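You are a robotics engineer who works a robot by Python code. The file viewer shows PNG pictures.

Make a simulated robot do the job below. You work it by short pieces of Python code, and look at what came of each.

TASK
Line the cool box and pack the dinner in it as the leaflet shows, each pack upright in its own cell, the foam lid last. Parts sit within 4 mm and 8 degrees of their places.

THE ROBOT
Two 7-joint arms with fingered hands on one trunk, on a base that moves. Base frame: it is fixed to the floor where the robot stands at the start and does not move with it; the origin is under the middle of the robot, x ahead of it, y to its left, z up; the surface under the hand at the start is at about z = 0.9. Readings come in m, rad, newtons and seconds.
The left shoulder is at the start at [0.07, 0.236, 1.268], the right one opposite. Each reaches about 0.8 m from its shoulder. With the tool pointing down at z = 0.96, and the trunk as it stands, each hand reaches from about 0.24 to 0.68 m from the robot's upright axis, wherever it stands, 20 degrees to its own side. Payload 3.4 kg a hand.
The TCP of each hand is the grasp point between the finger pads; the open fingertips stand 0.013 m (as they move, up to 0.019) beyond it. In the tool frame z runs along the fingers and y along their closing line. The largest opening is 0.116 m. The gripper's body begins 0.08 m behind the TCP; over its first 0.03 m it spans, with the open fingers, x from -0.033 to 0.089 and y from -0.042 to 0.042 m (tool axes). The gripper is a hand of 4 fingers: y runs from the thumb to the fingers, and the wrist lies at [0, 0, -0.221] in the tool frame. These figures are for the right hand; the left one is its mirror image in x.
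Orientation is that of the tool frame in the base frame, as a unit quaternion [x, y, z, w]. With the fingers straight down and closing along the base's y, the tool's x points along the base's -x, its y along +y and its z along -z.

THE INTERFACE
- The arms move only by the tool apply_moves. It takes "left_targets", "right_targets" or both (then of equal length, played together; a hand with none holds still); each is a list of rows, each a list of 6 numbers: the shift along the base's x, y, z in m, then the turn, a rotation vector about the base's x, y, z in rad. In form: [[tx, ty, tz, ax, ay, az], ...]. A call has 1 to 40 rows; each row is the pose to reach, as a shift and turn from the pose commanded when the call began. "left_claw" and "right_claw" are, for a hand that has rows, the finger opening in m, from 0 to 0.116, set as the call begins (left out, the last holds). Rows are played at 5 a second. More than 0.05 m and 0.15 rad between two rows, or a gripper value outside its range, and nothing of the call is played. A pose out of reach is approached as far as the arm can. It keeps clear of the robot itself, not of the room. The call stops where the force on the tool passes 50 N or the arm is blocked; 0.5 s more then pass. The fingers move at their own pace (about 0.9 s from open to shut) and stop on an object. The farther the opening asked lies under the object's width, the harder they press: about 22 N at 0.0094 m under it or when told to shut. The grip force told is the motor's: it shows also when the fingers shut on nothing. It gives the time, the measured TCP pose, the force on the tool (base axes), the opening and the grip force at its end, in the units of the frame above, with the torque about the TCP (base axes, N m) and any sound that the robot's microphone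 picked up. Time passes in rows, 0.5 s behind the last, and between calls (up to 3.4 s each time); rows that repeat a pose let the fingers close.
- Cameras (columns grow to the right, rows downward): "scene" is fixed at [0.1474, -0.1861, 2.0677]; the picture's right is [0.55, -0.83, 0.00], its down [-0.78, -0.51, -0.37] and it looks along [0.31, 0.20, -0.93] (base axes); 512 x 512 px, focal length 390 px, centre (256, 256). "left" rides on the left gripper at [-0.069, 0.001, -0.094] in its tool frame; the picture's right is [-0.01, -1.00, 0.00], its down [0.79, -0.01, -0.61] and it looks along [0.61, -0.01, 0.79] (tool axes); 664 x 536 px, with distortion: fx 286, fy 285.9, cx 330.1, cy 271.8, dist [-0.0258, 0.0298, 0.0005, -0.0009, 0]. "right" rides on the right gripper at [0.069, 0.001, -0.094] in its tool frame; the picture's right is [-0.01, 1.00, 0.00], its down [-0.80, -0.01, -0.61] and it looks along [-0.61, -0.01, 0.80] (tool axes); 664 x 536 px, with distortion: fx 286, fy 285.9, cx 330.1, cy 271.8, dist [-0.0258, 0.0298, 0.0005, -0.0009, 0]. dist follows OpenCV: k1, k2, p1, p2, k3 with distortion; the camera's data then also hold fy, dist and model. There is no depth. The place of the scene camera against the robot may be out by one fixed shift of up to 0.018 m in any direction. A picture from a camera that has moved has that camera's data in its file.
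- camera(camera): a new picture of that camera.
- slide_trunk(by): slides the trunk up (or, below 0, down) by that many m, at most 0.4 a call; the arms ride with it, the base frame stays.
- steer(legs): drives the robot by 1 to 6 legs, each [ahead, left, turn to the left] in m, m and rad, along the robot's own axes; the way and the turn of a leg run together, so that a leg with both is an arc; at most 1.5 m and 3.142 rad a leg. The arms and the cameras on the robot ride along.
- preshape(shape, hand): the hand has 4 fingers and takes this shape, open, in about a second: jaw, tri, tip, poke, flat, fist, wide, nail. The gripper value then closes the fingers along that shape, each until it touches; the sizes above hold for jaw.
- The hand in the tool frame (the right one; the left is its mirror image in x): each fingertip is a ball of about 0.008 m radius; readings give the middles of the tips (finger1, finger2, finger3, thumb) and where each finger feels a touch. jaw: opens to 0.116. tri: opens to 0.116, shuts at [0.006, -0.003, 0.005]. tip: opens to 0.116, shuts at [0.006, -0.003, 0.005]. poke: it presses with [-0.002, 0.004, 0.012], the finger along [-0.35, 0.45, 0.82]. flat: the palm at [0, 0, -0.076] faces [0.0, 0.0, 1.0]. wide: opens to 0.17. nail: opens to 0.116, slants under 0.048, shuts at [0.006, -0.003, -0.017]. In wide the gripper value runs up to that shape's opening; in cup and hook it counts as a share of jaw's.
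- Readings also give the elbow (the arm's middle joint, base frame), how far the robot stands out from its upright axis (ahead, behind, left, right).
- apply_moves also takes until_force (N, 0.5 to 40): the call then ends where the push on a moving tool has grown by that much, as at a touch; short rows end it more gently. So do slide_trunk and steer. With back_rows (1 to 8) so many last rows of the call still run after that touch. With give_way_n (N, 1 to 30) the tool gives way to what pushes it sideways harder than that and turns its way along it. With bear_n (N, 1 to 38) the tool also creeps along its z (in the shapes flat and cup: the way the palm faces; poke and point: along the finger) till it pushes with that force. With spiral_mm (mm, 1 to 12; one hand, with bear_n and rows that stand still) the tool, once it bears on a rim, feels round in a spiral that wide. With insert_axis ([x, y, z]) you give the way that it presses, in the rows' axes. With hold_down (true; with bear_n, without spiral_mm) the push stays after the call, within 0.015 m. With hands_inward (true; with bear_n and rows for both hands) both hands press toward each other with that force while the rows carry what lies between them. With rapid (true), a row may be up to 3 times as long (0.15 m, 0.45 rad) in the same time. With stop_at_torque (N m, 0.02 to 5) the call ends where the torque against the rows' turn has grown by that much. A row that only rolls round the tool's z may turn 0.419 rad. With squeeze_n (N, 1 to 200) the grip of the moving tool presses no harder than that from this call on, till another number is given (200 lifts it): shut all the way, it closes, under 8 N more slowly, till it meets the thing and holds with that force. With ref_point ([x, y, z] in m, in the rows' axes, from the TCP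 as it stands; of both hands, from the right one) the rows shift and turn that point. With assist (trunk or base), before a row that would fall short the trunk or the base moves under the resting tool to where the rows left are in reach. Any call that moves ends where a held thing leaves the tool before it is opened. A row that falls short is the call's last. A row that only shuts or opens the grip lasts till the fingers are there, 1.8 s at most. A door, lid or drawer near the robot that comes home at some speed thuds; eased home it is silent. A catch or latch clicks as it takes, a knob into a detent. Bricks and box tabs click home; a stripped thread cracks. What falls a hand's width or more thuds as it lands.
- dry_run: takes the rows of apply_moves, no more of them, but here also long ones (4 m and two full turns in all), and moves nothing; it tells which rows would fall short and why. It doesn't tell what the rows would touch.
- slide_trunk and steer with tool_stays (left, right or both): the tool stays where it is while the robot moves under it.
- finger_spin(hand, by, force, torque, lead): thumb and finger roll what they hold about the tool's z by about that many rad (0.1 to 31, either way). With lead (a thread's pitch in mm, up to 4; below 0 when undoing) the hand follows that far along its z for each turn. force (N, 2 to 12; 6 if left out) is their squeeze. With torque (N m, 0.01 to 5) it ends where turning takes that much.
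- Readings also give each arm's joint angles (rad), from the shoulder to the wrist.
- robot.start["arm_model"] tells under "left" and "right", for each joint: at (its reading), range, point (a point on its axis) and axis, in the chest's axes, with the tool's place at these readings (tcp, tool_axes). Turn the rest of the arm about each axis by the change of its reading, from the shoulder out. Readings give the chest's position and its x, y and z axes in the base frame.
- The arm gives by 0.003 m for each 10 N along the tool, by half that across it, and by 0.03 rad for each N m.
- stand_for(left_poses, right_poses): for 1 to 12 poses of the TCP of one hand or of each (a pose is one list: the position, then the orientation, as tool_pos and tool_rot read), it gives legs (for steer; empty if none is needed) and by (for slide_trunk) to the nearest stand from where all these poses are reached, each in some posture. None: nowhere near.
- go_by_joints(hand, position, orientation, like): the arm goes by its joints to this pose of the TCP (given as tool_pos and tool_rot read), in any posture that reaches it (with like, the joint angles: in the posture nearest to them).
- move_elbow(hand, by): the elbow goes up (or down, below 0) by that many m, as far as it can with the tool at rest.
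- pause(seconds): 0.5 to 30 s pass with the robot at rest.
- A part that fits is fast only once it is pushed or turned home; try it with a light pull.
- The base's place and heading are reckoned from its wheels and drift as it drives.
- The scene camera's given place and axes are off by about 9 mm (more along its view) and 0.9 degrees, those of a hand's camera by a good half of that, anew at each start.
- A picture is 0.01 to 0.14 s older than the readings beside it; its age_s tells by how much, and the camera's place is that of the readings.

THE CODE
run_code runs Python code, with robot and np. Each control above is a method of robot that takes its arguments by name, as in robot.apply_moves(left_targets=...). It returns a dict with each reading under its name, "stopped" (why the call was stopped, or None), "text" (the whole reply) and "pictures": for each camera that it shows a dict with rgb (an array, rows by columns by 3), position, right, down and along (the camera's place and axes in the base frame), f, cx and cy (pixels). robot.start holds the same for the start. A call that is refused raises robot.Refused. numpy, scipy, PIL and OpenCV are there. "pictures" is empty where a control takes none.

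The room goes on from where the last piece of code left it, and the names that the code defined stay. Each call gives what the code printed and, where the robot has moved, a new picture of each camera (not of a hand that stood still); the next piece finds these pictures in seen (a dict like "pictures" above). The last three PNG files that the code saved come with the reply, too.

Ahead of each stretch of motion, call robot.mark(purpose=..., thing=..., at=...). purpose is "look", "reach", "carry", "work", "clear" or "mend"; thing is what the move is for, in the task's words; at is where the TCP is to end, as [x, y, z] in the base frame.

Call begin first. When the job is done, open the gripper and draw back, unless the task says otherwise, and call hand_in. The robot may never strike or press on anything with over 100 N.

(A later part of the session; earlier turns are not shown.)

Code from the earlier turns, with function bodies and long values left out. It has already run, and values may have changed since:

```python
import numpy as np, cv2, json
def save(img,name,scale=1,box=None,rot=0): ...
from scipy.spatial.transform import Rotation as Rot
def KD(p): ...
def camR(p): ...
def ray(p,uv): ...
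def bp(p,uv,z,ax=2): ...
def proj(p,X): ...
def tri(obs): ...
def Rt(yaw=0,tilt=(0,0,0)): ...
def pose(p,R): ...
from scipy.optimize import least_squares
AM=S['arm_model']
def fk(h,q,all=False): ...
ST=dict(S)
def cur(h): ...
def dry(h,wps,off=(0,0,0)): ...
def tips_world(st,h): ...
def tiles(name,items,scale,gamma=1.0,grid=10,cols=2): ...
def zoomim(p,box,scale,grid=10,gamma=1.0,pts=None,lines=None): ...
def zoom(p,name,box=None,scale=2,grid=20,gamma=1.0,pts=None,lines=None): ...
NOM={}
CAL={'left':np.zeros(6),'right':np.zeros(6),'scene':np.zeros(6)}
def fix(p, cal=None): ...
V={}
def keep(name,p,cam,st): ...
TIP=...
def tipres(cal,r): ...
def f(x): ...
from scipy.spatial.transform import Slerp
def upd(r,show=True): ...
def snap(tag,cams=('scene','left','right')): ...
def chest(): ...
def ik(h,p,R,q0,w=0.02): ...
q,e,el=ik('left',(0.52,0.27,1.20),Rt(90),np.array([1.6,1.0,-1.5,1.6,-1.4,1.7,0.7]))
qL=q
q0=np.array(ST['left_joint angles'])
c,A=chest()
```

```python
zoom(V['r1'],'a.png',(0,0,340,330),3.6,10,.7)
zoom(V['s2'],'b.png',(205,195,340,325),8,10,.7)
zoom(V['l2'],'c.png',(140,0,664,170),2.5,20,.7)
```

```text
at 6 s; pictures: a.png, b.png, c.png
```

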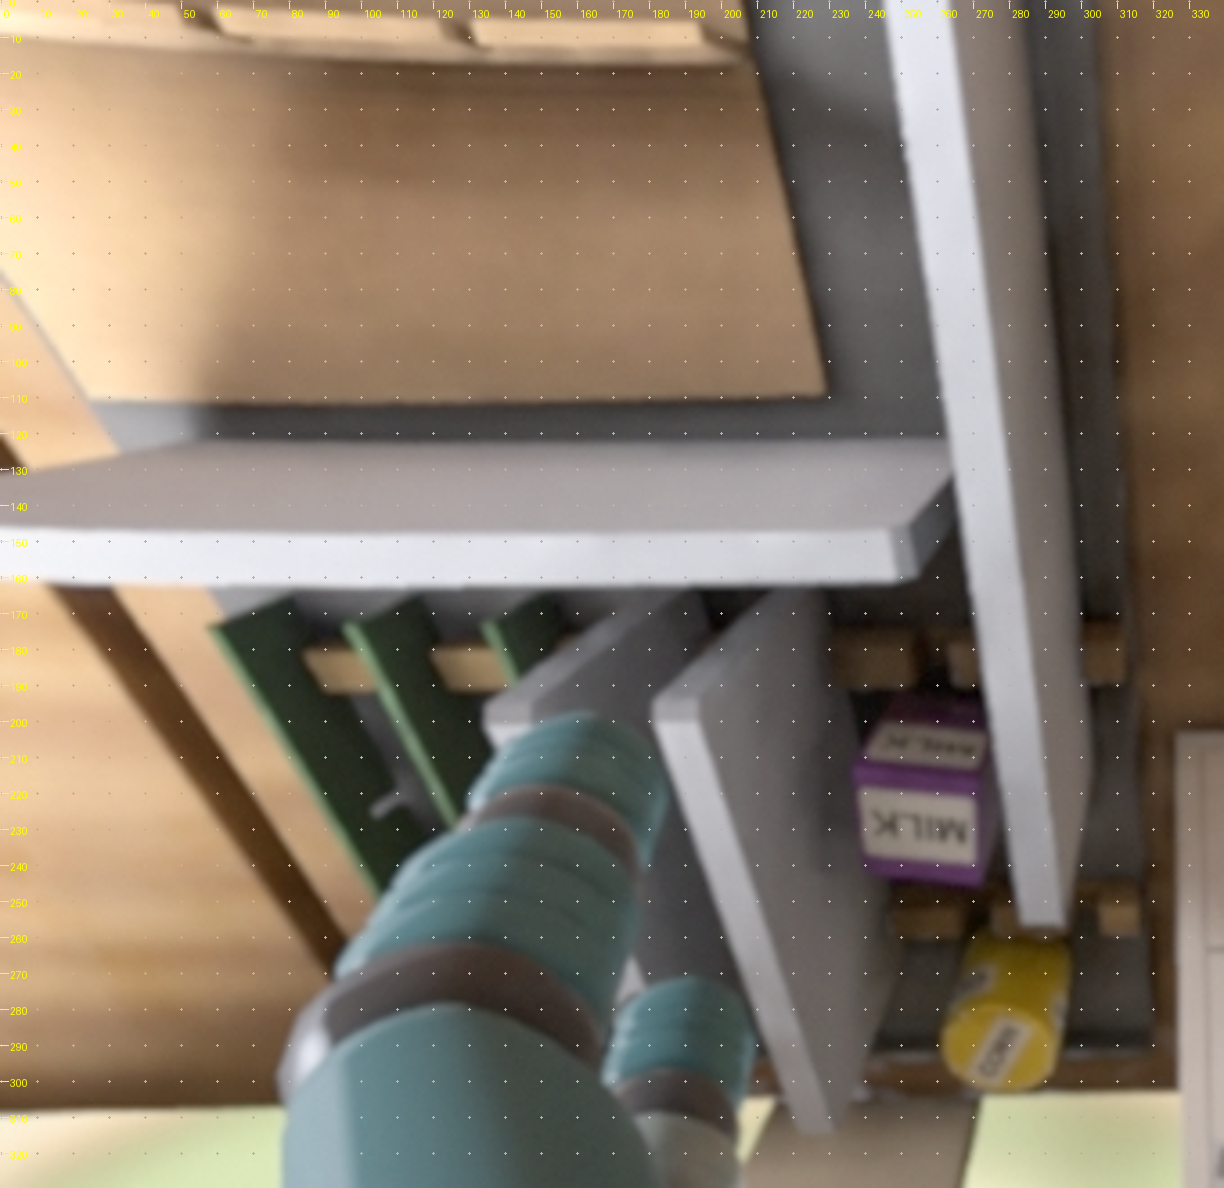

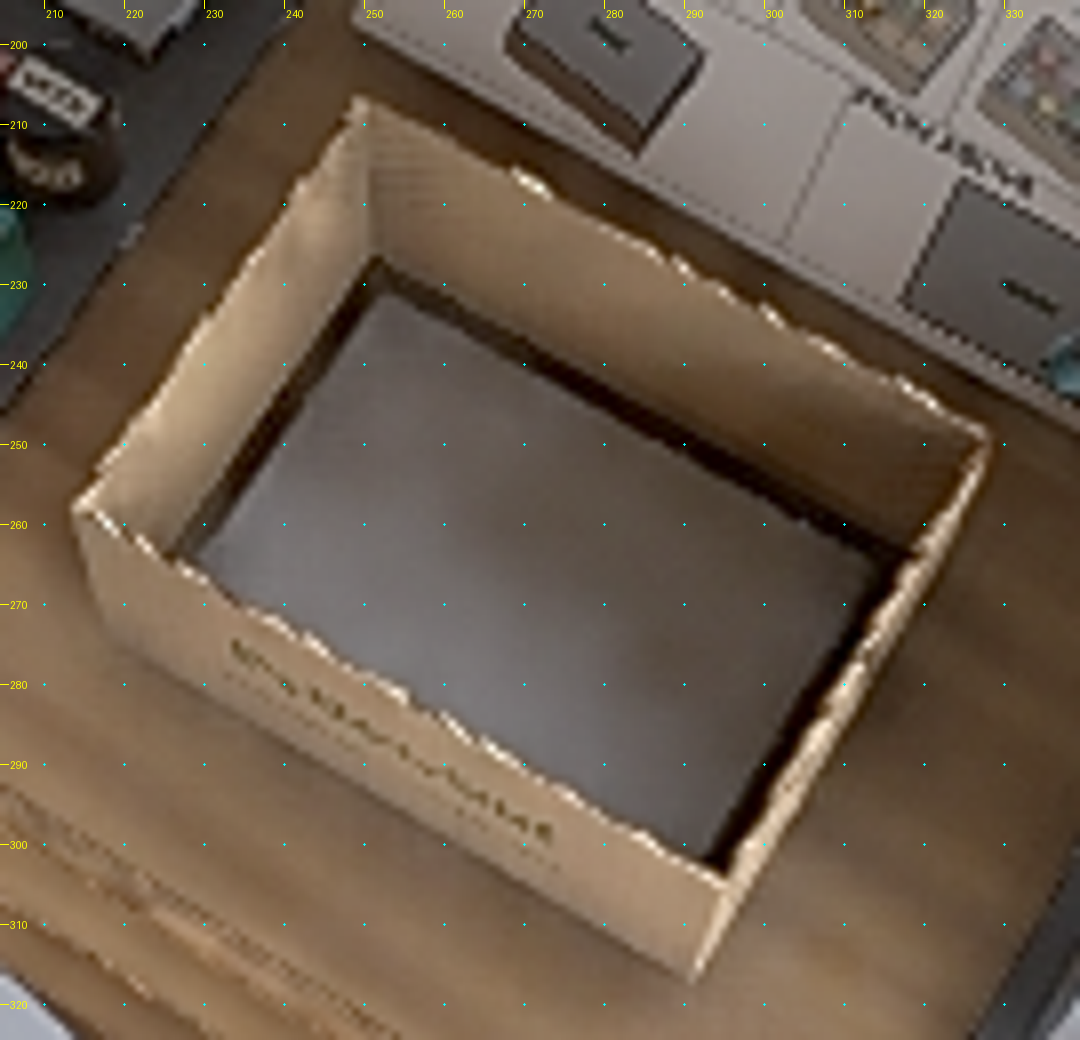

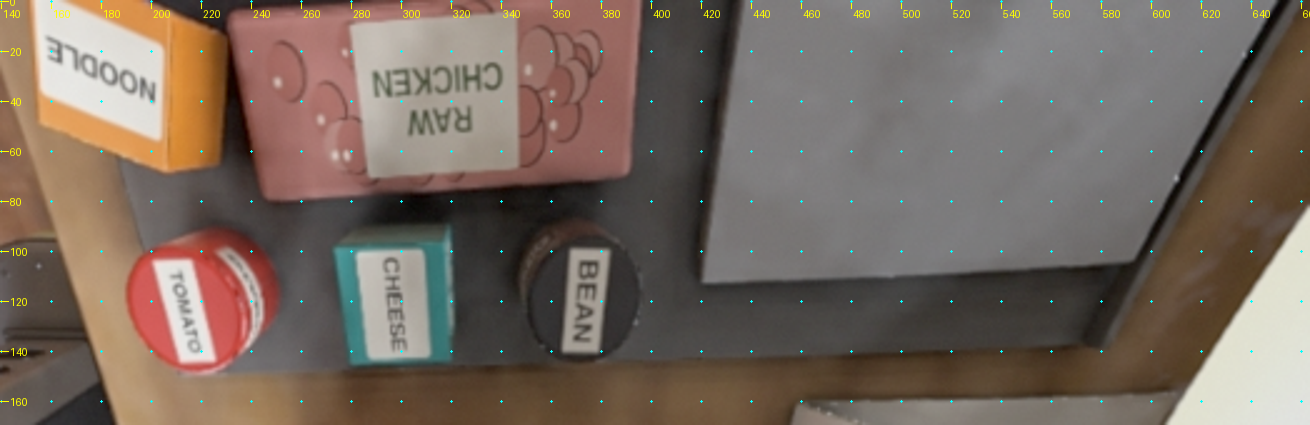

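```python
G={};PRI={}
def par(n,v,s=.05,mu=None): G[n]=v;PRI[n]=(v if mu is None else mu,s)
for c,(sp,sr) in dict(left=(.008,.008),right=(.008,.008),scene=(.015,.016)).items():
    for i in range(6): par(f'{c}{i}',CAL[c][i],sp if i<3 else sr,0)
par('tipr',.0077,.0005)
for n in('ox','oy','oa'): par(n,0,.003)
for n,v in dict(bx=.515,by=.006,ba=.035,bw=.19,bl=.265,zt=.9,bz=1.04,fw=.157,fl=.23,fz=.915).items(): par(n,v)
par('ct',.003,.0005)
OBJ={}
def cub(x,y,a,lx,ly,z0,z1):
    c,s=np.cos(a),np.sin(a)
    def f(k):
        u,v=k[0]*lx/2,k[1]*ly/2
        return np.array([x+c*u-s*v,y+s*u+c*v,z0+(z1-z0)*k[2]])
    return f
OBJ['box']=lambda g:cub(g['bx'],g['by'],g['ba'],g['bw'],g['bl'],g['zt'],g['bz'])
OBJ['inn']=lambda g:cub(g['bx'],g['by'],g['ba'],g['bw']-2*g['ct'],g['bl']-2*g['ct'],g['zt']+g['ct'],g['bz'])
OBJ['flo']=lambda g:cub(g['bx'],g['by'],g['ba'],g['fw'],g['fl'],g['zt']+g['ct'],g['fz'])
OBS=[] # (view,obj,cornerA,cornerB or None,uv,sigma)
def pt(v,o,k,uv,s=.8): OBS.append((v,o,k,None,np.array([uv],float),s))
def ln(v,o,k1,k2,uvs,s=.7): OBS.append((v,o,k1,k2,np.array(uvs,float).reshape(-1,2),s))
PRE={'l0','r0'}
def view(n,g=None):
    g=g or G;p=V[n];c=p['cam']
    q=fix(p,{c:np.array([g[f'{c}{i}'] for i in range(6)])})
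    if n+'_0' in g:
        d=np.array([g[f'{n}_{i}'] for i in range(6)]);R=Rot.from_rotvec(d[3:]).as_matrix()@camR(q)
        q['position']=q['position']+d[:3];q['right'],q['down'],q['along']=R.T
    if n in PRE:
        Rz=Rot.from_euler('z',g['oa']).as_matrix();q['position']=Rz@q['position']+[g['ox'],g['oy'],0]
        for k in('right','down','along'): q[k]=Rz@q[k]
    return q
def addview(n,sp=.0008,sr=.002):
    if V[n]['cam']!='scene' and n+'_0' not in G:
        for i in range(6): par(f'{n}_{i}',0.,sp if i<3 else sr)
MOUNT={'left':np.array([-.069,.001,-.094]),'right':np.array([.069,.001,-.094])}
def toolpose(n,g=None):
    # tool pose that goes with the view (from the camera's given place and the nominal mount)
    g=g or G;p=V[n];h=p['cam'];R=camR(p);t=np.array(p['position'])
    if n+'_0' in g:
        d=np.array([g[f'{n}_{i}'] for i in range(6)]);R=Rot.from_rotvec(d[3:]).as_matrix()@R;t=t+d[:3]
    Rtool=R@NOM[h][1].T
    return t-Rtool@MOUNT[h],Rtool
_N={}
def nrm(v,uv):
    key=(v,uv.tobytes())
    if key not in _N:
        K,D=KD(V[v]);n=cv2.undistortPoints(uv.reshape(-1,1,2),K,D).reshape(-1,2);_N[key]=np.c_[n,np.ones(len(n))]
    return _N[key]
def obsres(g,obs,cache=None):
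    vs={};os_={};out=[]
    for v,o,k1,k2,uv,s in obs:
        if v not in vs: q=view(v,g);vs[v]=(q['position'],np.array([q['right'],q['down'],q['along']]),q['f'])
        if o not in os_: os_[o]=OBJ[o](g)
        t,Rm,f=vs[v];n=nrm(v,uv);A=Rm@(os_[o](k1)-t)
        if k2 is None: out.append((A[:2]/A[2]-n[0,:2])*f/s)
        else:
            B=Rm@(os_[o](k2)-t);l=np.cross(A,B);out.append(n@l/np.hypot(l[0],l[1])*f/s)
    return out
def tipres2(g):
    out=[]
    for n,d in TIP.items():
        p=V[n];h=p['cam'];c=np.array([g[f'{h}{i}'] for i in range(6)])
        t=MOUNT[h]+NOM[h][1]@c[:3];R=NOM[h][1]@Rot.from_rotvec(c[3:]).as_matrix()
        T=np.array(p['st'][h+'_fingertips']);T[:,0]=np.sign(T[:,0])*.019;T[:,1]=np.sign(T[:,1])*np.abs(T[:,1]).mean();T[:,2]=T[:,2].mean()
        for i,uv in d.items():
            n_=nrm(n,np.array(uv,float))@R.T;n_/=np.linalg.norm(n_,axis=1)[:,None]
            out+=list((np.linalg.norm(np.cross(n_,T[i]-t),axis=1)-g['tipr'])/.0004)
    return np.array(out)
class Rec(dict):
    def __init__(s,d): super().__init__(d);s.used=set()
    def __getitem__(s,k): s.used.add(k);return dict.__getitem__(s,k)
SD={}
def solve(free=None,obs=None,tips=True,show=None,bad=2.5):
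    obs=OBS if obs is None else obs
    for o in obs: addview(o[0])
    rg=Rec(G);obsres(rg,obs)
    if tips: tipres2(rg)
    names=[n for n in G if n in rg.used and (free is None or free(n))]
    mu=np.array([PRI[n][0] for n in names]);sg=np.array([PRI[n][1] for n in names])
    def f(x):
        g=dict(G);g.update(zip(names,x))
        r=np.concatenate(obsres(g,obs));r=np.sign(r)*np.sqrt(2*4*(np.sqrt(1+r*r/4)-1))
        return np.r_[r,tipres2(g) if tips else [],(x-mu)/sg]
    s=least_squares(f,[G[n] for n in names],x_scale=.001,diff_step=None,max_nfev=30)
    G.update(zip(names,s.x));C=np.linalg.inv(s.jac.T@s.jac);SD.update(zip(names,np.sqrt(np.diag(C))))
    rs=obsres(G,obs);print('rms',np.sqrt(np.mean(np.concatenate(rs)**2)).round(2),'n',len(names))
    for o,r in zip(obs,rs):
        if np.sqrt(np.mean(r**2))>bad: print('  bad',o[:4],np.round(r[:6]*o[5],1))
    print(' '.join('%s=%.4f(%.1f)'%(n,G[n],SD[n]*1000) for n in names if (show(n) if show else '_' not in n)))
EDG=[((a,b,c),(d,e,f_)) for a in(-1,1) for b in(-1,1) for c in(0,1) for d in(-1,1) for e in(-1,1) for f_ in(0,1) if (a!=d)+(b!=e)+(c!=f_)==1 and (a,b,c)<(d,e,f_)]
def seg(p,A,B,n=20):
    X=A+np.linspace(0,1,n)[:,None]*(B-A);Y=(X-p['position'])@camR(p)
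    ok=(Y[:,2]>.02)&(np.abs(Y[:,0]/Y[:,2])<1.3)&(np.abs(Y[:,1]/Y[:,2])<1.1)
    return proj(p,X[ok]) if ok.sum()>1 else []
def wire(n,objs,top=False):
    p=view(n);L=[]
    for o in objs:
        f=OBJ[o](G) if isinstance(o,str) else o
        for a,b in EDG:
            if not top or (a[2] and b[2]): L.append(seg(p,f(a),f(b)))
    return L
NL,NR,FL,FR=(-1,1),(-1,-1),(1,1),(1,-1)
T=lambda k:k+(1,);B=lambda k:k+(0,)
for k,uv in [(B(NL),(250.8,210.3)),(B(FL),(388.5,206)),(T(NL),(223,265)),(T(FL),(407.7,260.5)),(T(NR),(265.5,394.5)),(T(FR),(386.3,393.3))]: pt('l2','box',k,uv)
pt('l2','flo',T(NR),(283.8,331.8));pt('l2','flo',T(FR),(367.7,330.3));ln('l2','flo',T(NR),T(NL),[(272,268)]);ln('l2','flo',T(FR),T(FL),[(371.5,266)])
ln('l2','inn',B(NR),B(NL),[(265,268),(278,328)],1);ln('l2','inn',B(FR),B(FL),[(379.5,266),(374,328)],1)
pt('l1','box',T(NL),(393.5,145.5));pt('l1','box',B(NL),(375,117),1.2);ln('l1','box',T(NL),T(NR),[(660,133.5),(500,141.7)]);ln('l1','inn',T(NL),T(FL),[(412.3,1),(401,104)])
pt('l1','flo',T(NR),(576.5,97));ln('l1','flo',T(NR),T(NL),[(403,105)]);ln('l1','flo',T(NR),T(FR),[(622,0)]);ln('l1','inn',B(NL),B(NR),[(402,116.5),(575,109.3)],1)
pt('r1','box',T(FR),(420.5,179.7));ln('r1','box',T(FR),T(FL),[(660,167),(540,174)]);pt('r1','box',B(FR),(395.5,145),1.2);ln('r1','inn',T(FR),T(NR),[(454.5,1),(433.7,126)])
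pt('r1','flo',T(FL),(618,115.5));ln('r1','flo',T(FL),T(FR),[(435,126.5)]);ln('r1','flo',T(FL),T(NL),[(662,40)]);pt('r1','inn',B(FL),(615,127.5),1.5);ln('r1','inn',B(FL),B(FR),[(433,138)],1)
for k,uv in [(T(NL),(213.3,258)),(T(FL),(249.3,206.3)),(T(FR),(328.5,248.7)),(T(NR),(296.5,306)),(B(NR),(291.3,317.3)),(B(NL),(218.3,273.5))]: pt('s2','box',k,uv,.6)
pt('s2','flo',T(FL),(252.5,231.3),.6);pt('s2','flo',T(FR),(314,265.5),.6);pt('s2','inn',B(FL),(251.3,226.3),.6)
pt('r0','box',T(FR),(410,237));ln('r0','box',T(FR),T(FL),[(660,228.5)]);ln('r0','inn',T(FR),T(NR),[(452,1),(423.5,176)]);pt('r0','flo',T(FL),(587.5,169.5));ln('r0','flo',T(FL),T(FR),[(425,177.3)]);ln('r0','flo',T(NL),T(NR),[(452,9),(530,1)])
pt('l0','box',T(NL),(405,75.5));ln('l0','box',T(NL),T(NR),[(660,53.5)],1)
for n,v in dict(w1x=.57,w1y=-.245,w1a=0,w2x=.6,w2y=-.41,w2a=0,wl=.25,wt=.012,wz=1.03,wlt=.24,s1x=.71,s1y=-.33,s1a=0,s2x=.71,s2y=-.375,s2a=0,sl=.155,slt=.145).items(): par(n,v)
par('mt',.003,.002)
OBJ['w1']=lambda g:cub(g['w1x'],g['w1y'],g['w1a'],g['wl'],g['wt'],g['zt']+g['mt'],g['wz'])
OBJ['w1t']=lambda g:cub(g['w1x'],g['w1y'],g['w1a'],g['wlt'],g['wt'],g['zt']+g['mt'],g['wz'])
OBJ['w2']=lambda g:cub(g['w2x'],g['w2y'],g['w2a'],g['wt'],g['wl'],g['zt']+g['mt'],g['wz'])
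OBJ['w2t']=lambda g:cub(g['w2x'],g['w2y'],g['w2a'],g['wt'],g['wlt'],g['zt']+g['mt'],g['wz'])
OBJ['s1t']=lambda g:cub(g['s1x'],g['s1y'],g['s1a'],g['slt'],g['wt'],g['zt']+g['mt'],g['wz'])
OBJ['s2t']=lambda g:cub(g['s2x'],g['s2y'],g['s2a'],g['slt'],g['wt'],g['zt']+g['mt'],g['wz'])
ln('r1','w1',T(NR),T(FR),[(245.5,1),(282.3,255)]);ln('r1','w1',T(NL),T(FL),[(263.5,1),(295,255)]);ln('r1','w1t',T(FL),T(FR),[(289,257.3)])
ln('r0','w1',T(NR),T(FR),[(245.5,24),(286.5,296)]);ln('r0','w1',T(NL),T(FL),[(263,24),(298.5,296)]);ln('r0','w1t',T(FL),T(FR),[(292,297.5)]);ln('r0','w1t',T(NL),T(NR),[(254,22.5)])
ln('l2','w1',T(NL),T(FL),[(300,422),(415,422)]);ln('l2','w1',T(NR),T(FR),[(300,425.2),(415,425.2)]);ln('l2','w1',B(NL),T(NL),[(293.5,397),(291.5,418)]);ln('l2','w1',B(FL),T(FL),[(413,376),(421,412)]);ln('l2','w1',B(FL),B(NL),[(400,368.7)],1)
ln('r1','w2',T(NL),T(NR),[(5,146),(240,147)]);ln('r1','w2',T(FL),T(FR),[(5,161),(240,161.7)]);ln('r1','w2t',T(FL),T(NL),[(246.5,154)]);ln('r1','w2',B(NL),B(NR),[(60,122),(255,121.5)]);ln('r1','w2',B(NL),T(NL),[(258,134)],1.2)
ln('r0','w2',T(NL),T(NR),[(5,212),(250,210.3)]);ln('r0','w2',T(FL),T(FR),[(5,222),(250,221.7)]);ln('r0','w2',B(NL),B(NR),[(85,172.5),(260,170.7)])
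ln('l2','w2',T(NL),T(NR),[(363,432),(358.5,458)],1);ln('l2','w2',T(FL),T(FR),[(368,432),(363,458)],1)
pt('s2','w2t',T(FR),(457,330.5),1)
pt('r1','s1t',T(NR),(181,200));pt('r1','s1t',T(NL),(192.5,200));pt('r1','s1t',T(FR),(222,314));pt('r1','s1t',T(FL),(231,314))
pt('r0','s1t',T(NR),(197,252));pt('r0','s1t',T(NL),(209,252));pt('r0','s1t',T(FR),(231,343));pt('r0','s1t',T(FL),(239.5,343))
pt('r1','s2t',T(NR),(134,201));pt('r1','s2t',T(NL),(147,201))
ln('l2','s1t',T(NL),T(FL),[(390,442.7),(425,442.7)]);ln('l2','s2t',T(NL),T(FL),[(390,450.8),(425,450.8)])
pt('s2','s2t',T(FR),(438,250),1);pt('s2','s1t',T(FR),(424,242),1)
solve()
zoom(V['l2'],'a.png',(210,195,470,460),4,10,.7,lines=wire('l2',['box','flo','w1','w2','s1t','s2t']))
zoom(V['r1'],'b.png',(0,0,664,340),2,20,.7,lines=wire('r1',['box','flo','w1','w2','s1t','s2t']))
```

```text
rms 0.67 n 81
left0=-0.0038(0.4) left1=0.0011(0.4) left2=0.0140(0.3) left3=-0.0058(2.3) left4=-0.0014(2.5) left5=0.0008(1.5) right0=0.0015(0.5) right1=0.0030(0.5) right2=-0.0076(0.4) right3=0.0006(2.9) right4=-0.0002(2.8) right5=-0.0032(1.5) scene0=-0.0167(8.0) scene1=0.0041(7.9) scene2=-0.0169(4.2) scene3=-0.0010(6.5) scene4=0.0008(6.6) scene5=-0.0010(3.4) tipr=0.0076(0.2) ox=0.0004(1.0) oy=0.0012(1.3) oa=-0.0004(1.8) bx=0.5057(0.7) by=0.0160(0.6) ba=0.0389(2.1) bw=0.1992(0.8) bl=0.2685(0.8) zt=0.8996(1.9) bz=1.0346(1.2) fw=0.1605(0.9) fl=0.2288(2.9) fz=0.9150(2.2) ct=0.0038(0.3) w1x=0.5727(1.0) w1y=-0.2446(1.0) w1a=0.0191(3.0) w2x=0.5915(1.1) w2y=-0.3974(1.8) w2a=0.0058(2.6) wl=0.2582(1.6) wt=0.0123(0.3) wz=1.0253(1.5) wlt=0.2560(1.6) s1x=0.7112(1.7) s1y=-0.3335(1.6) s1a=0.0223(5.0) s2x=0.7117(1.8) s2y=-0.3792(2.1) s2a=0.0219(17.7) slt=0.1560(1.4) mt=0.0047(1.6)
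at 6 s; pictures: a.png, b.png
```

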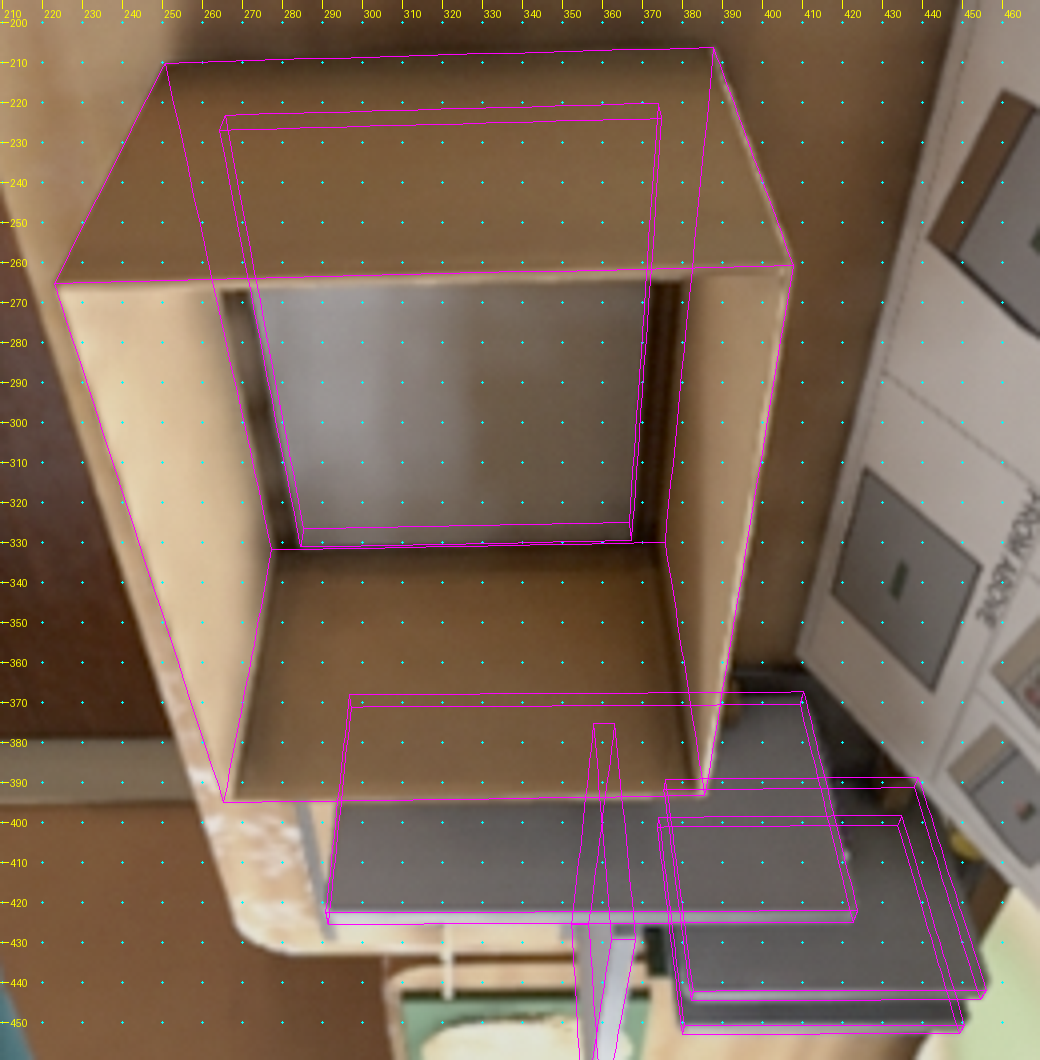

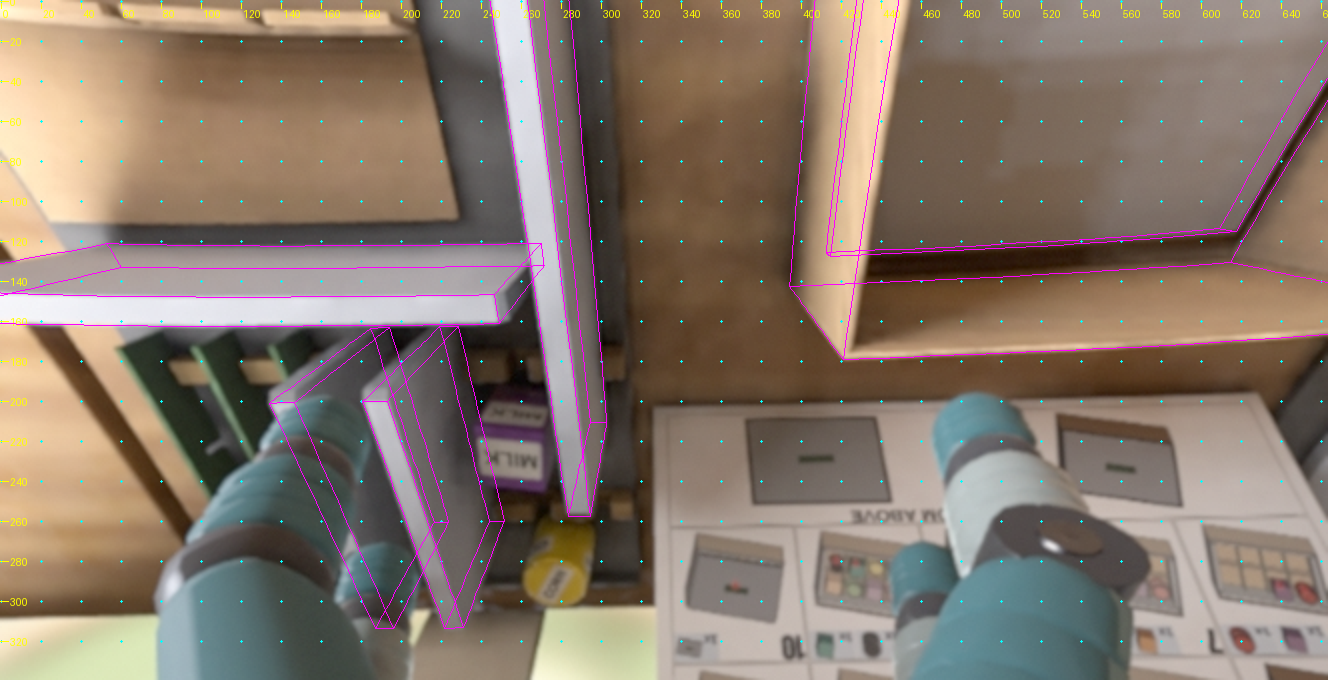

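```python
tiles('a.png',[(V['r1'],(225,110,285,170)),(V['r0'],(230,160,290,230)),(V['r0'],(235,0,295,60)),(V['l2'],(385,360,445,430))],9,gamma=.8,grid=5)
tiles('b.png',[(V['r1'],(165,155,245,235)),(V['l2'],(275,385,335,445)),(V['s2'],(320,300,360,340)),(V['s2'],(425,310,465,350))],7,gamma=.8,grid=5)
```

```text
at 6 s; pictures: a.png, b.png
```

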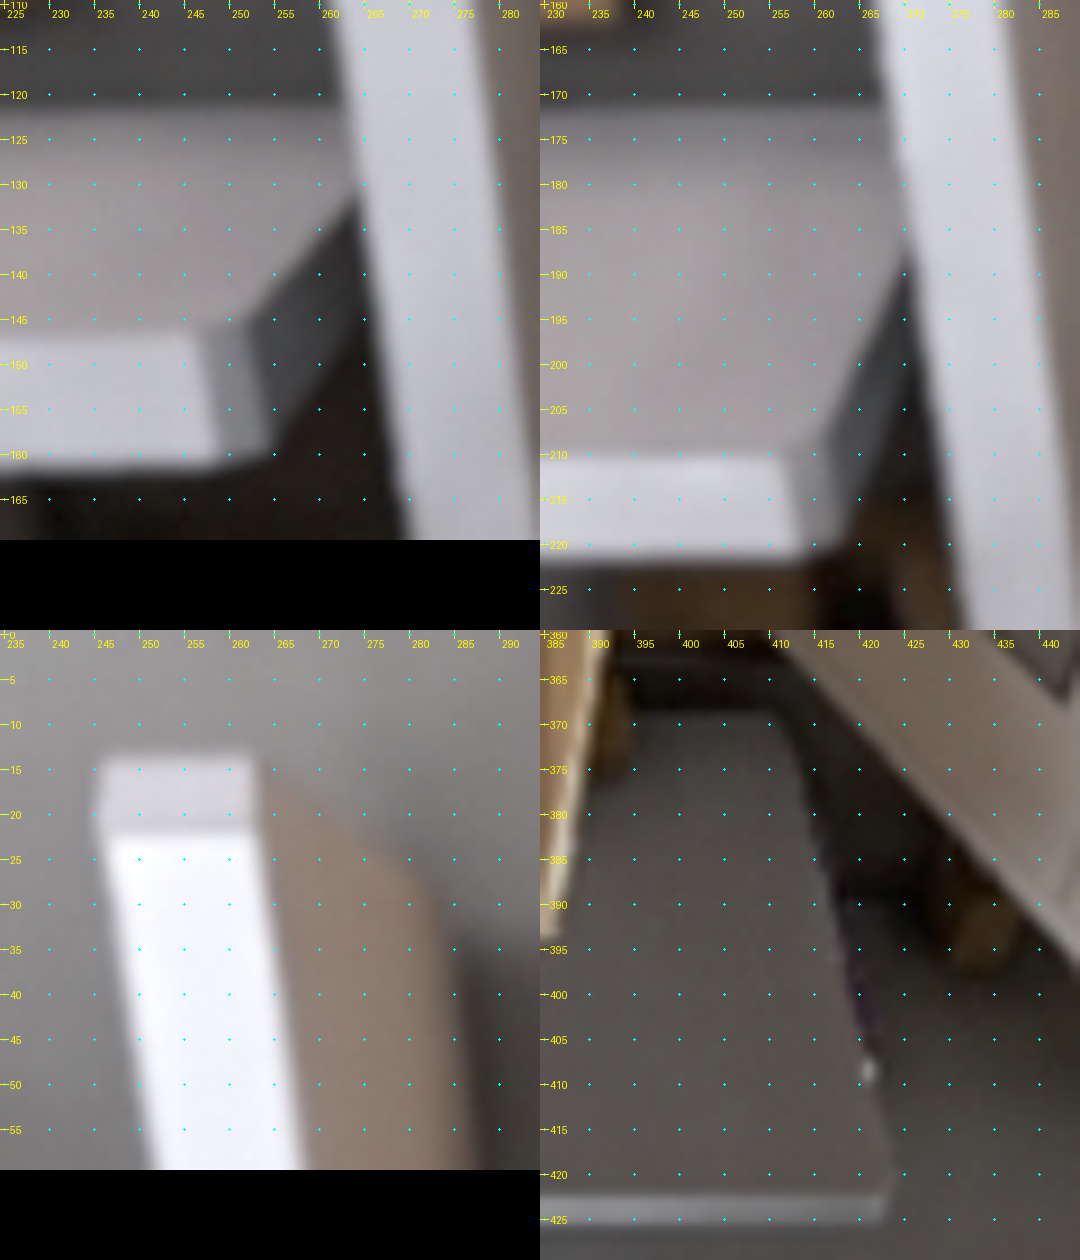

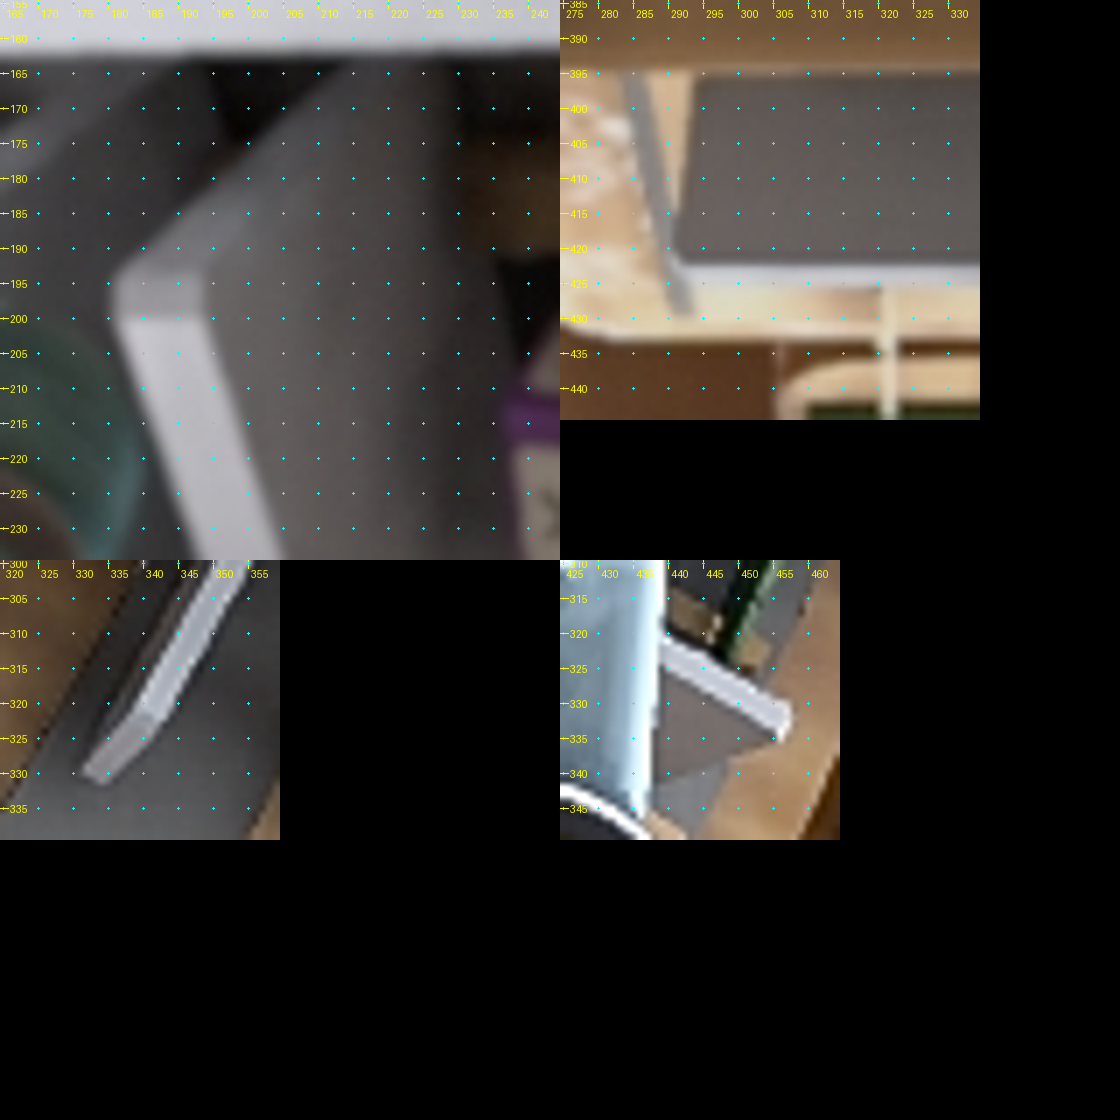

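```python
par('ch',.004,.001)
def wallobj(n,along,L):
    def mk(dl,dz):
        def F(g):
            l=g[L]-2*dl*g['ch'];lx,ly=(l,g['wt']) if along=='x' else (g['wt'],l)
            return cub(g[n+'x'],g[n+'y'],g[n+'a'],lx,ly,g['zt']+g['mt'],g['wz']-dz*g['ch'])
        return F
    OBJ[n]=mk(0,0);OBJ[n+'t']=mk(1,0);OBJ[n+'c']=mk(0,1)
wallobj('w1','x','wl');wallobj('w2','y','wl');wallobj('s1','x','sl');wallobj('s2','x','sl')
def drop(fn):
    OBS[:]=[o for o in OBS if not fn(o)]
drop(lambda o:o[0]=='r1' and o[1]=='w2' and o[2]==B(NL) and o[3]==T(NL))
drop(lambda o:o[1]=='w1t' and o[2]==T(FL))
drop(lambda o:o[1]=='s1t' and o[2] in(T(FL),T(FR)) and o[0][0]=='r')
drop(lambda o:o[0]=='s2' and o[1] in('w2t','s1t','s2t'))
ln('r1','w1c',T(FL),T(FR),[(289,257.3)]);ln('r0','w1c',T(FL),T(FR),[(292,297.5)]);ln('r0','w1c',T(NL),T(NR),[(254,13.3)])
ln('r1','w2',B(NL),T(NL),[(252,145),(263.5,132)]);ln('r0','w2',B(NL),T(NL),[(261,208),(270,187.5)]);ln('r0','w2t',T(FL),T(NL),[(257.3,216)])
pt('r1','s1c',T(FR),(222,314));pt('r1','s1c',T(FL),(231,314));pt('r0','s1c',T(FR),(231,343));pt('r0','s1c',T(FL),(239.5,343));pt('r1','s1c',T(NR),(180.7,194))
pt('s2','w2c',T(FR),(457.7,330.5),1);pt('s2','w2c',T(NR),(456,335.5),1)
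solve()
CMD={h:cur(h) for h in('left','right')}
CMD['left']=(np.array([.52,.27,1.2]),Rt(90))
CMD['right']=(np.array([.5935,-.1985,1.1863]),Rt(0))
def plan(h,wps,v=.2,w=.7,sm=.4):
    # wps: (pos,R[,v]); straight pieces, smoothed in time
    p0,R0=CMD[h];ts=[0.];ps=[p0];Rs=[R0]
    for wp in wps:
        p=np.array(wp[0],float);R=wp[1] if len(wp)>1 and wp[1] is not None else Rs[-1];vv=wp[2] if len(wp)>2 else v
        d=max(np.linalg.norm(p-ps[-1])/vv,(R*Rs[-1].inv()).magnitude()/w,1e-3)
        ts.append(ts[-1]+d);ps.append(p);Rs.append(R)
    n=max(1,int(np.ceil((ts[-1]+sm)/.2-1e-6)));ts=np.array(ts)*(n*.2-sm)/ts[-1]
    sl=Slerp(ts,Rot.concatenate(Rs));ps=np.array(ps);rows=[]
    for i in range(1,n+1):
        tt=np.clip(i*.2-np.linspace(0,sm,9),0,ts[-1])
        p=np.array([np.interp(tt,ts,ps[:,k]).mean() for k in range(3)]);R=sl(tt).mean()
        rows.append([float(x) for x in np.r_[p-p0,(R*R0.inv()).as_rotvec()]])
    return rows
def go(right=None,left=None,rc=None,lc=None,v=.2,w=.7,sm=.4,hold=0,dry=False,show=True,**kw):
    rows={h:plan(h,x,v,w,sm) for h,x in(('right',right),('left',left)) if x is not None}
    n=max(len(r) for r in rows.values())+hold
    for h in rows: rows[h]+= [rows[h][-1]]*(n-len(rows[h]));kw[h+'_targets']=rows[h]
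    if dry:
        print(n,robot.dry_run(**{h+'_targets':rows[h] for h in rows})['text'].split('\n')[0]);return
    if rc is not None: kw['right_claw']=rc
    if lc is not None: kw['left_claw']=lc
    r=upd(robot.apply_moves(**kw),show)
    for h in rows:
        if r['stopped']: CMD[h]=cur(h)
        else:
            l=np.array(rows[h][-1]);CMD[h]=(CMD[h][0]+l[:3],Rot.from_rotvec(l[3:])*CMD[h][1])
            if show: print('  %s meas-cmd mm'%h[0],np.round((cur(h)[0]-CMD[h][0])*1000,1),'deg',np.round((cur(h)[1]*CMD[h][1].inv()).as_rotvec(degrees=True),2))
    return r
deg=np.degrees
go(right=[((G['w2x'],G['w2y'],1.10),Rt(90+deg(G['w2a'])))],dry=True)
```

```text
rms 0.7 n 81
left0=-0.0039(0.4) left1=0.0010(0.4) left2=0.0139(0.3) left3=-0.0073(2.3) left4=-0.0014(2.5) left5=0.0014(1.5) right0=0.0013(0.5) right1=0.0033(0.5) right2=-0.0076(0.4) right3=0.0024(2.9) right4=0.0012(2.8) right5=-0.0029(1.5) scene0=-0.0138(8.1) scene1=0.0048(7.8) scene2=-0.0144(4.0) scene3=-0.0004(6.5) scene4=-0.0016(6.7) scene5=0.0000(3.5) tipr=0.0076(0.2) ox=0.0009(1.0) oy=0.0009(1.2) oa=-0.0000(1.8) bx=0.5054(0.7) by=0.0159(0.6) ba=0.0386(2.1) bw=0.1988(0.8) bl=0.2685(0.8) zt=0.9010(1.8) bz=1.0355(1.2) fw=0.1598(0.9) fl=0.2275(2.9) fz=0.9166(2.2) ct=0.0038(0.3) w1x=0.5712(1.0) w1y=-0.2440(1.0) w1a=0.0202(3.0) w2x=0.5908(1.1) w2y=-0.3946(1.6) w2a=0.0063(2.6) wl=0.2610(1.4) wt=0.0122(0.3) wz=1.0273(1.4) s1x=0.7094(1.6) s1y=-0.3331(1.5) s1a=0.0100(4.9) s2x=0.7101(1.8) s2y=-0.3788(2.8) s2a=0.0021(30.9) sl=0.1634(1.5) mt=0.0052(1.5) ch=0.0043(0.3)
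14 every row is in reach
at 6 s; pictures: scene
```

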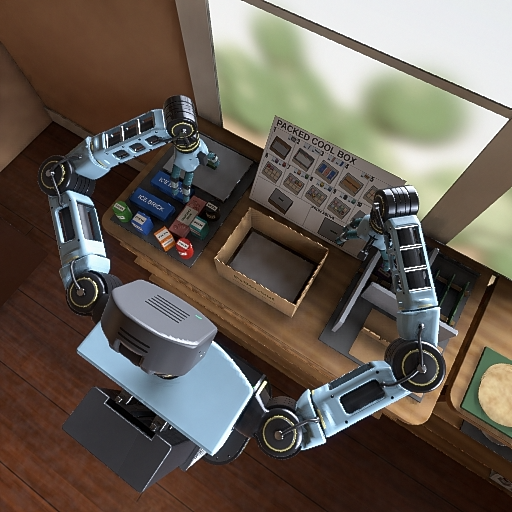

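```python
robot.mark(purpose='reach',thing='long foam wall',at=[round(G['w2x'],3),round(G['w2y'],3),1.016])
go(right=[((G['w2x'],G['w2y'],1.10),Rt(90+deg(G['w2a'])))],rc=.05)
snap('3',('scene','right'))
print(ST['right_fingertips'],ST['right_joint angles'])
zoom(V['r3'],'a.png',None,2,20,.7,lines=wire('r3',['box','w1','w2','s1','s2']))
```

```text
t=9.6 stopped=None
 l pos [0.5201 0.2692 1.1992] ypr [89.8  0.   0.2] F [-0.7, -0.1, 0.0] M [-0.02, 0.0, -0.01] open 0.1159 grip 0.0
 r pos [ 0.5918 -0.3956  1.0985] ypr [90.2  0.3  0.2] F [0.5, 0.4, 0.9] M [-0.02, -0.02, -0.01] open 0.0497 grip 0.0
  r meas-cmd mm [ 1.  -1.  -1.5] deg [-0.32  0.16 -0.2 ]
[[0.019, 0.0328, 0.0053], [-0.0192, 0.0331, 0.0053], [-0.0189, -0.0327, 0.0054], [0.0189, -0.0333, 0.0036]] [1.656, 1.044, -1.517, 1.347, -1.562, 1.705, 0.302]
at 10 s; pictures: scene, right, a.png
```

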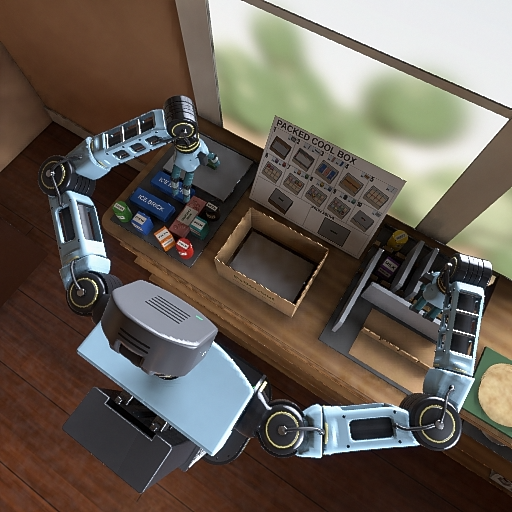

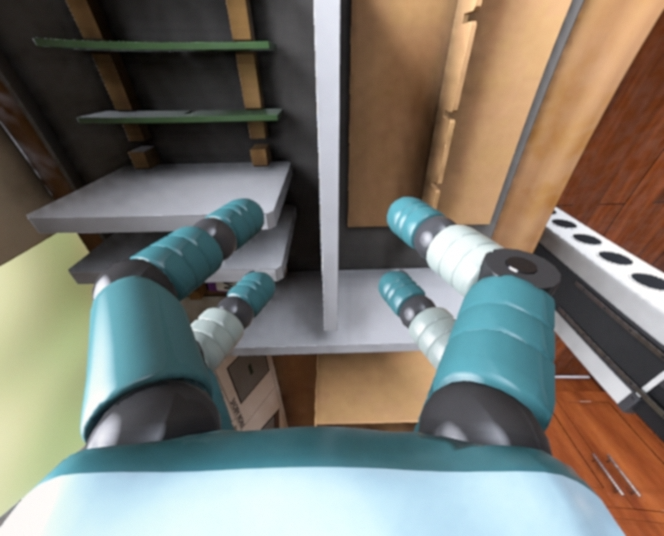

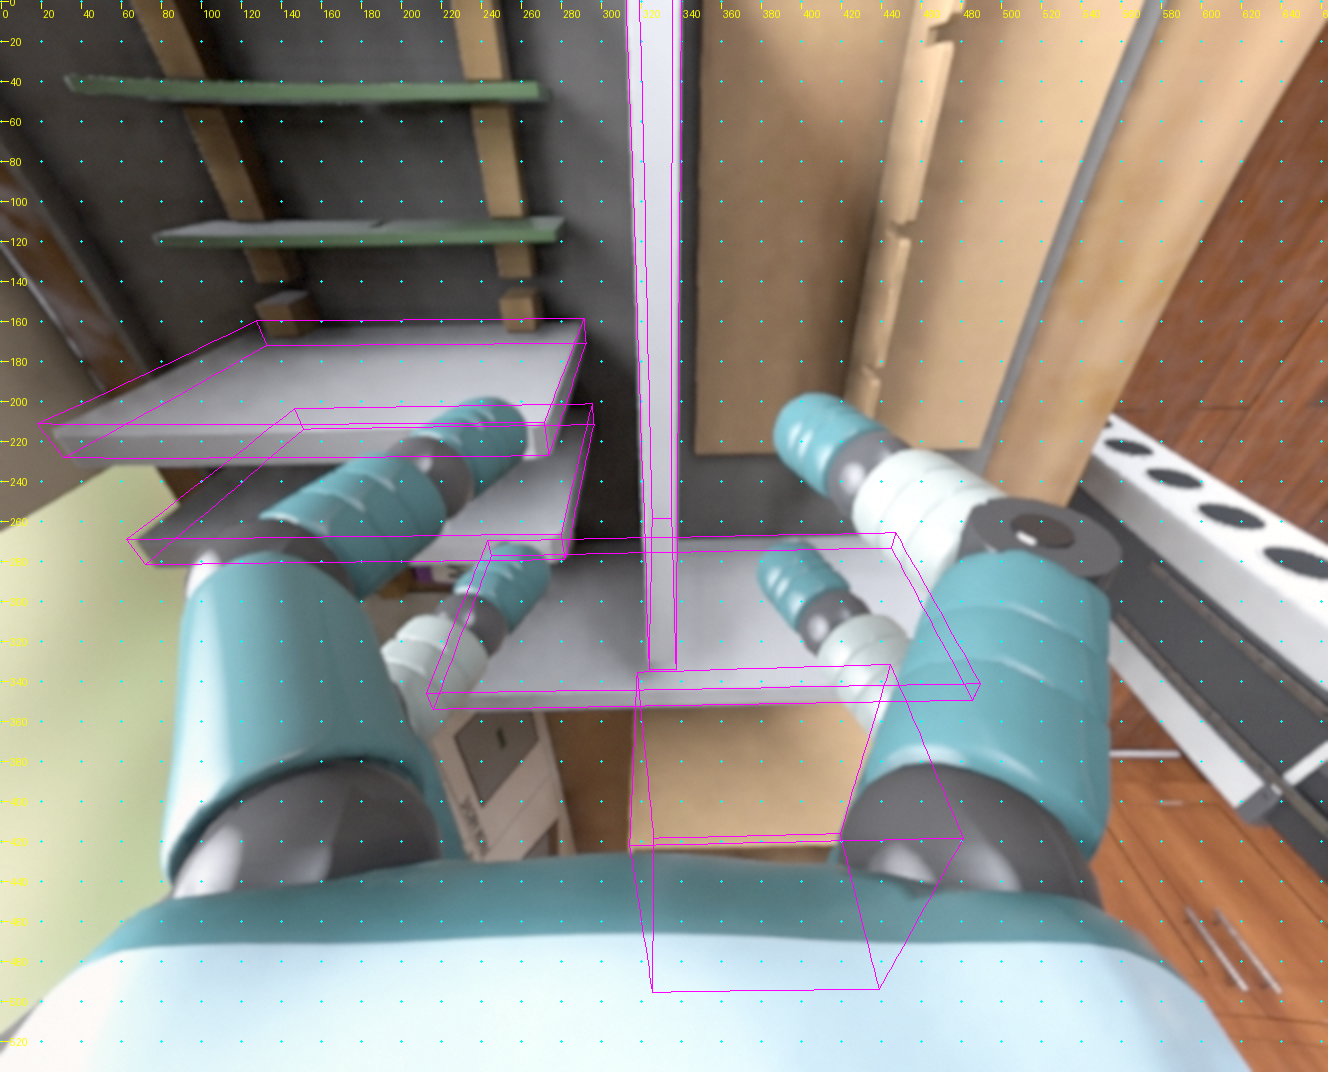

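```python
from scipy.ndimage import map_coordinates,gaussian_filter
_SM={}
def smooth(n):
    if n not in _SM: _SM[n]=gaussian_filter(np.asarray(V[n]['rgb'],float),(.6,.6,0))
    return _SM[n]
def edgefind(n,c,d,w=3.5,run=5):
    img=smooth(n);nr=np.array([-d[1],d[0]]);s=np.arange(-w-1,w+1.01,.25);a=np.linspace(-run,run,2*int(run)+1)
    Q=c+s[:,None,None]*nr+a[None,:,None]*d
    prof=np.stack([map_coordinates(img[...,k],[Q[...,1],Q[...,0]],order=1,mode='nearest').mean(1) for k in range(3)],1)
    g=np.linalg.norm(prof[4:]-prof[:-4],axis=1);ss=s[2:-2]
    pk=[i for i in range(1,len(g)-1) if g[i]>=g[i-1] and g[i]>=g[i+1] and abs(ss[i])<=w]
    if not pk: return None,0
    i=max(pk,key=lambda i:g[i]*np.exp(-.5*(ss[i]/(w*.8))**2))
    lo=i
    while lo>0 and g[lo-1]<=g[lo] and g[lo-1]>.6*g[i]: lo-=1
    hi=i
    while hi<len(g)-1 and g[hi+1]<=g[hi] and g[hi+1]>.6*g[i]: hi+=1
    ww=g[lo:hi+1]-.6*g[i];o=(ss[lo:hi+1]*ww).sum()/ww.sum()
    return c+o*nr,g[i]
def sn(n,o,k1,k2,a,b=None,w=3,N=None,s=.6,model=True,add=True):
    # snap the model edge between picture points a and b
    a=np.array(a,float);b=a if b is None else np.array(b,float);p=view(n);f=OBJ[o](G)
    C=np.array(seg(p,f(k1),f(k2),400));L=np.linalg.norm(b-a);N=N or (1 if L<8 else 2 if L<60 else 3);out=[];offs=[]
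    for t in (np.linspace(0,1,N) if N>1 else [.5]):
        c=a+t*(b-a);i=min(np.argmin(np.linalg.norm(C-c,axis=1)),len(C)-2);d=C[i+1]-C[i];d/=np.linalg.norm(d)
        m=C[i]+d*np.dot(c-C[i],d)
        q,g=edgefind(n,m if model else c,d,w,run=3 if L<8 else 5)
        if q is not None and g>2.5: out.append(q);offs.append(round(float(np.cross(d,q-m)),1))
    if out and add: ln(n,o,k1,k2,out,s)
    print('  ',n,o,k1,k2,offs);return out
def obspts(n): return np.concatenate([o[4] for o in OBS if o[0]==n])
n='r3'
sn(n,'w2',T(FL),T(FR),(313,10),(322,320));sn(n,'w2',T(NL),T(NR),(341,10),(338,320));sn(n,'w2c',T(FL),T(NL),(330,333),w=4)
sn(n,'w1',T(NL),T(FL),(240,354),(410,351));sn(n,'w1',T(NR),T(FR),(240,346),(410,343));sn(n,'w1',B(NR),B(FR),(345,268),(375,268))
sn(n,'s2',T(NR),T(FR),(50,213),(190,213),w=5);sn(n,'s2',T(NL),T(FL),(50,231),(150,231),w=5);sn(n,'s2',B(NR),B(FR),(170,163),(240,162),w=5);sn(n,'s2',B(NR),T(NR),(288,170),(276,200),w=4);sn(n,'s2',B(FR),T(FR),(110,172),(45,205),w=5)
sn(n,'s1',T(NR),T(FR),(85,269),(110,269),w=4);sn(n,'s1',T(NL),T(FL),(80,282),(90,282),w=4);sn(n,'s1',B(NL),T(NL),(295,220),(286,270),w=4)
sn(n,'box',T(NR),T(FR),(325,424),(400,422),w=4,s=1);sn(n,'box',B(FR),T(FR),(316,365),(315,415),w=3)
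solve()
zoom(V['r3'],'a.png',(0,0,520,440),2.5,20,.7,lines=wire('r3',['box','w1','w2','s1','s2']),pts=obspts('r3'))
```

```text
r3 w2 (1, 1, 1) (1, -1, 1) [-0.1, -0.5, -0.7]
   r3 w2 (-1, 1, 1) (-1, -1, 1) [-0.2, -0.3, 0.2]
   r3 w2c (1, 1, 1) (-1, 1, 1) [-0.9]
   r3 w1 (-1, 1, 1) (1, 1, 1) [-1.7, -0.5, 0.5]
   r3 w1 (-1, -1, 1) (1, -1, 1) [-2.0, -1.0, 0.0]
   r3 w1 (-1, -1, 0) (1, -1, 0) [-1.5, -1.5]
   r3 s2 (-1, -1, 1) (1, -1, 1) [0.1, -4.5, -3.1]
   r3 s2 (-1, 1, 1) (1, 1, 1) [-4.2, -3.2]
   r3 s2 (-1, -1, 0) (1, -1, 0) [-4.1, -3.4, -3.0]
   r3 s2 (-1, -1, 0) (-1, -1, 1) [-0.6, -0.9]
   r3 s2 (1, -1, 0) (1, -1, 1) [-4.0, -4.4]
   r3 s1 (-1, -1, 1) (1, -1, 1) [0.7, 0.3]
   r3 s1 (-1, 1, 1) (1, 1, 1) [-1.6, -1.8]
   r3 s1 (-1, 1, 0) (-1, 1, 1) [-0.2, -1.0]
   r3 box (-1, -1, 1) (1, -1, 1) [-1.6, -2.0, -1.9]
   r3 box (1, -1, 0) (1, -1, 1) [1.1, 0.7]
rms 0.93 n 87
  bad ('r3', 's2', (-1, -1, 1), (1, -1, 1)) [ 4.4 -1.  -0.3]
left0=-0.0039(0.4) left1=0.0011(0.3) left2=0.0139(0.3) left3=-0.0068(2.2) left4=-0.0014(2.3) left5=0.0012(1.4) right0=0.0009(0.4) right1=0.0036(0.4) right2=-0.0075(0.4) right3=0.0047(2.1) right4=0.0037(2.0) right5=-0.0018(1.4) scene0=-0.0132(8.0) scene1=0.0051(7.7) scene2=-0.0146(3.6) scene3=0.0001(6.4) scene4=-0.0023(6.6) scene5=0.0004(3.3) tipr=0.0076(0.2) ox=0.0011(0.9) oy=0.0009(1.2) oa=-0.0001(1.7) bx=0.5053(0.6) by=0.0161(0.6) ba=0.0389(1.8) bw=0.1986(0.7) bl=0.2687(0.7) zt=0.9017(1.4) bz=1.0361(0.9) fw=0.1598(0.8) fl=0.2280(2.8) fz=0.9170(1.8) ct=0.0037(0.3) w1x=0.5712(0.7) w1y=-0.2437(0.7) w1a=0.0230(2.6) w2x=0.5906(0.7) w2y=-0.3943(0.9) w2a=0.0057(2.0) wl=0.2610(0.9) wt=0.0124(0.2) wz=1.0270(0.8) s1x=0.7089(0.9) s1y=-0.3327(0.7) s1a=0.0076(3.9) s2x=0.7097(0.9) s2y=-0.3768(0.7) s2a=0.0126(4.5) sl=0.1637(0.9) mt=0.0058(1.3) ch=0.0046(0.3)
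at 10 s; pictures: a.png
```

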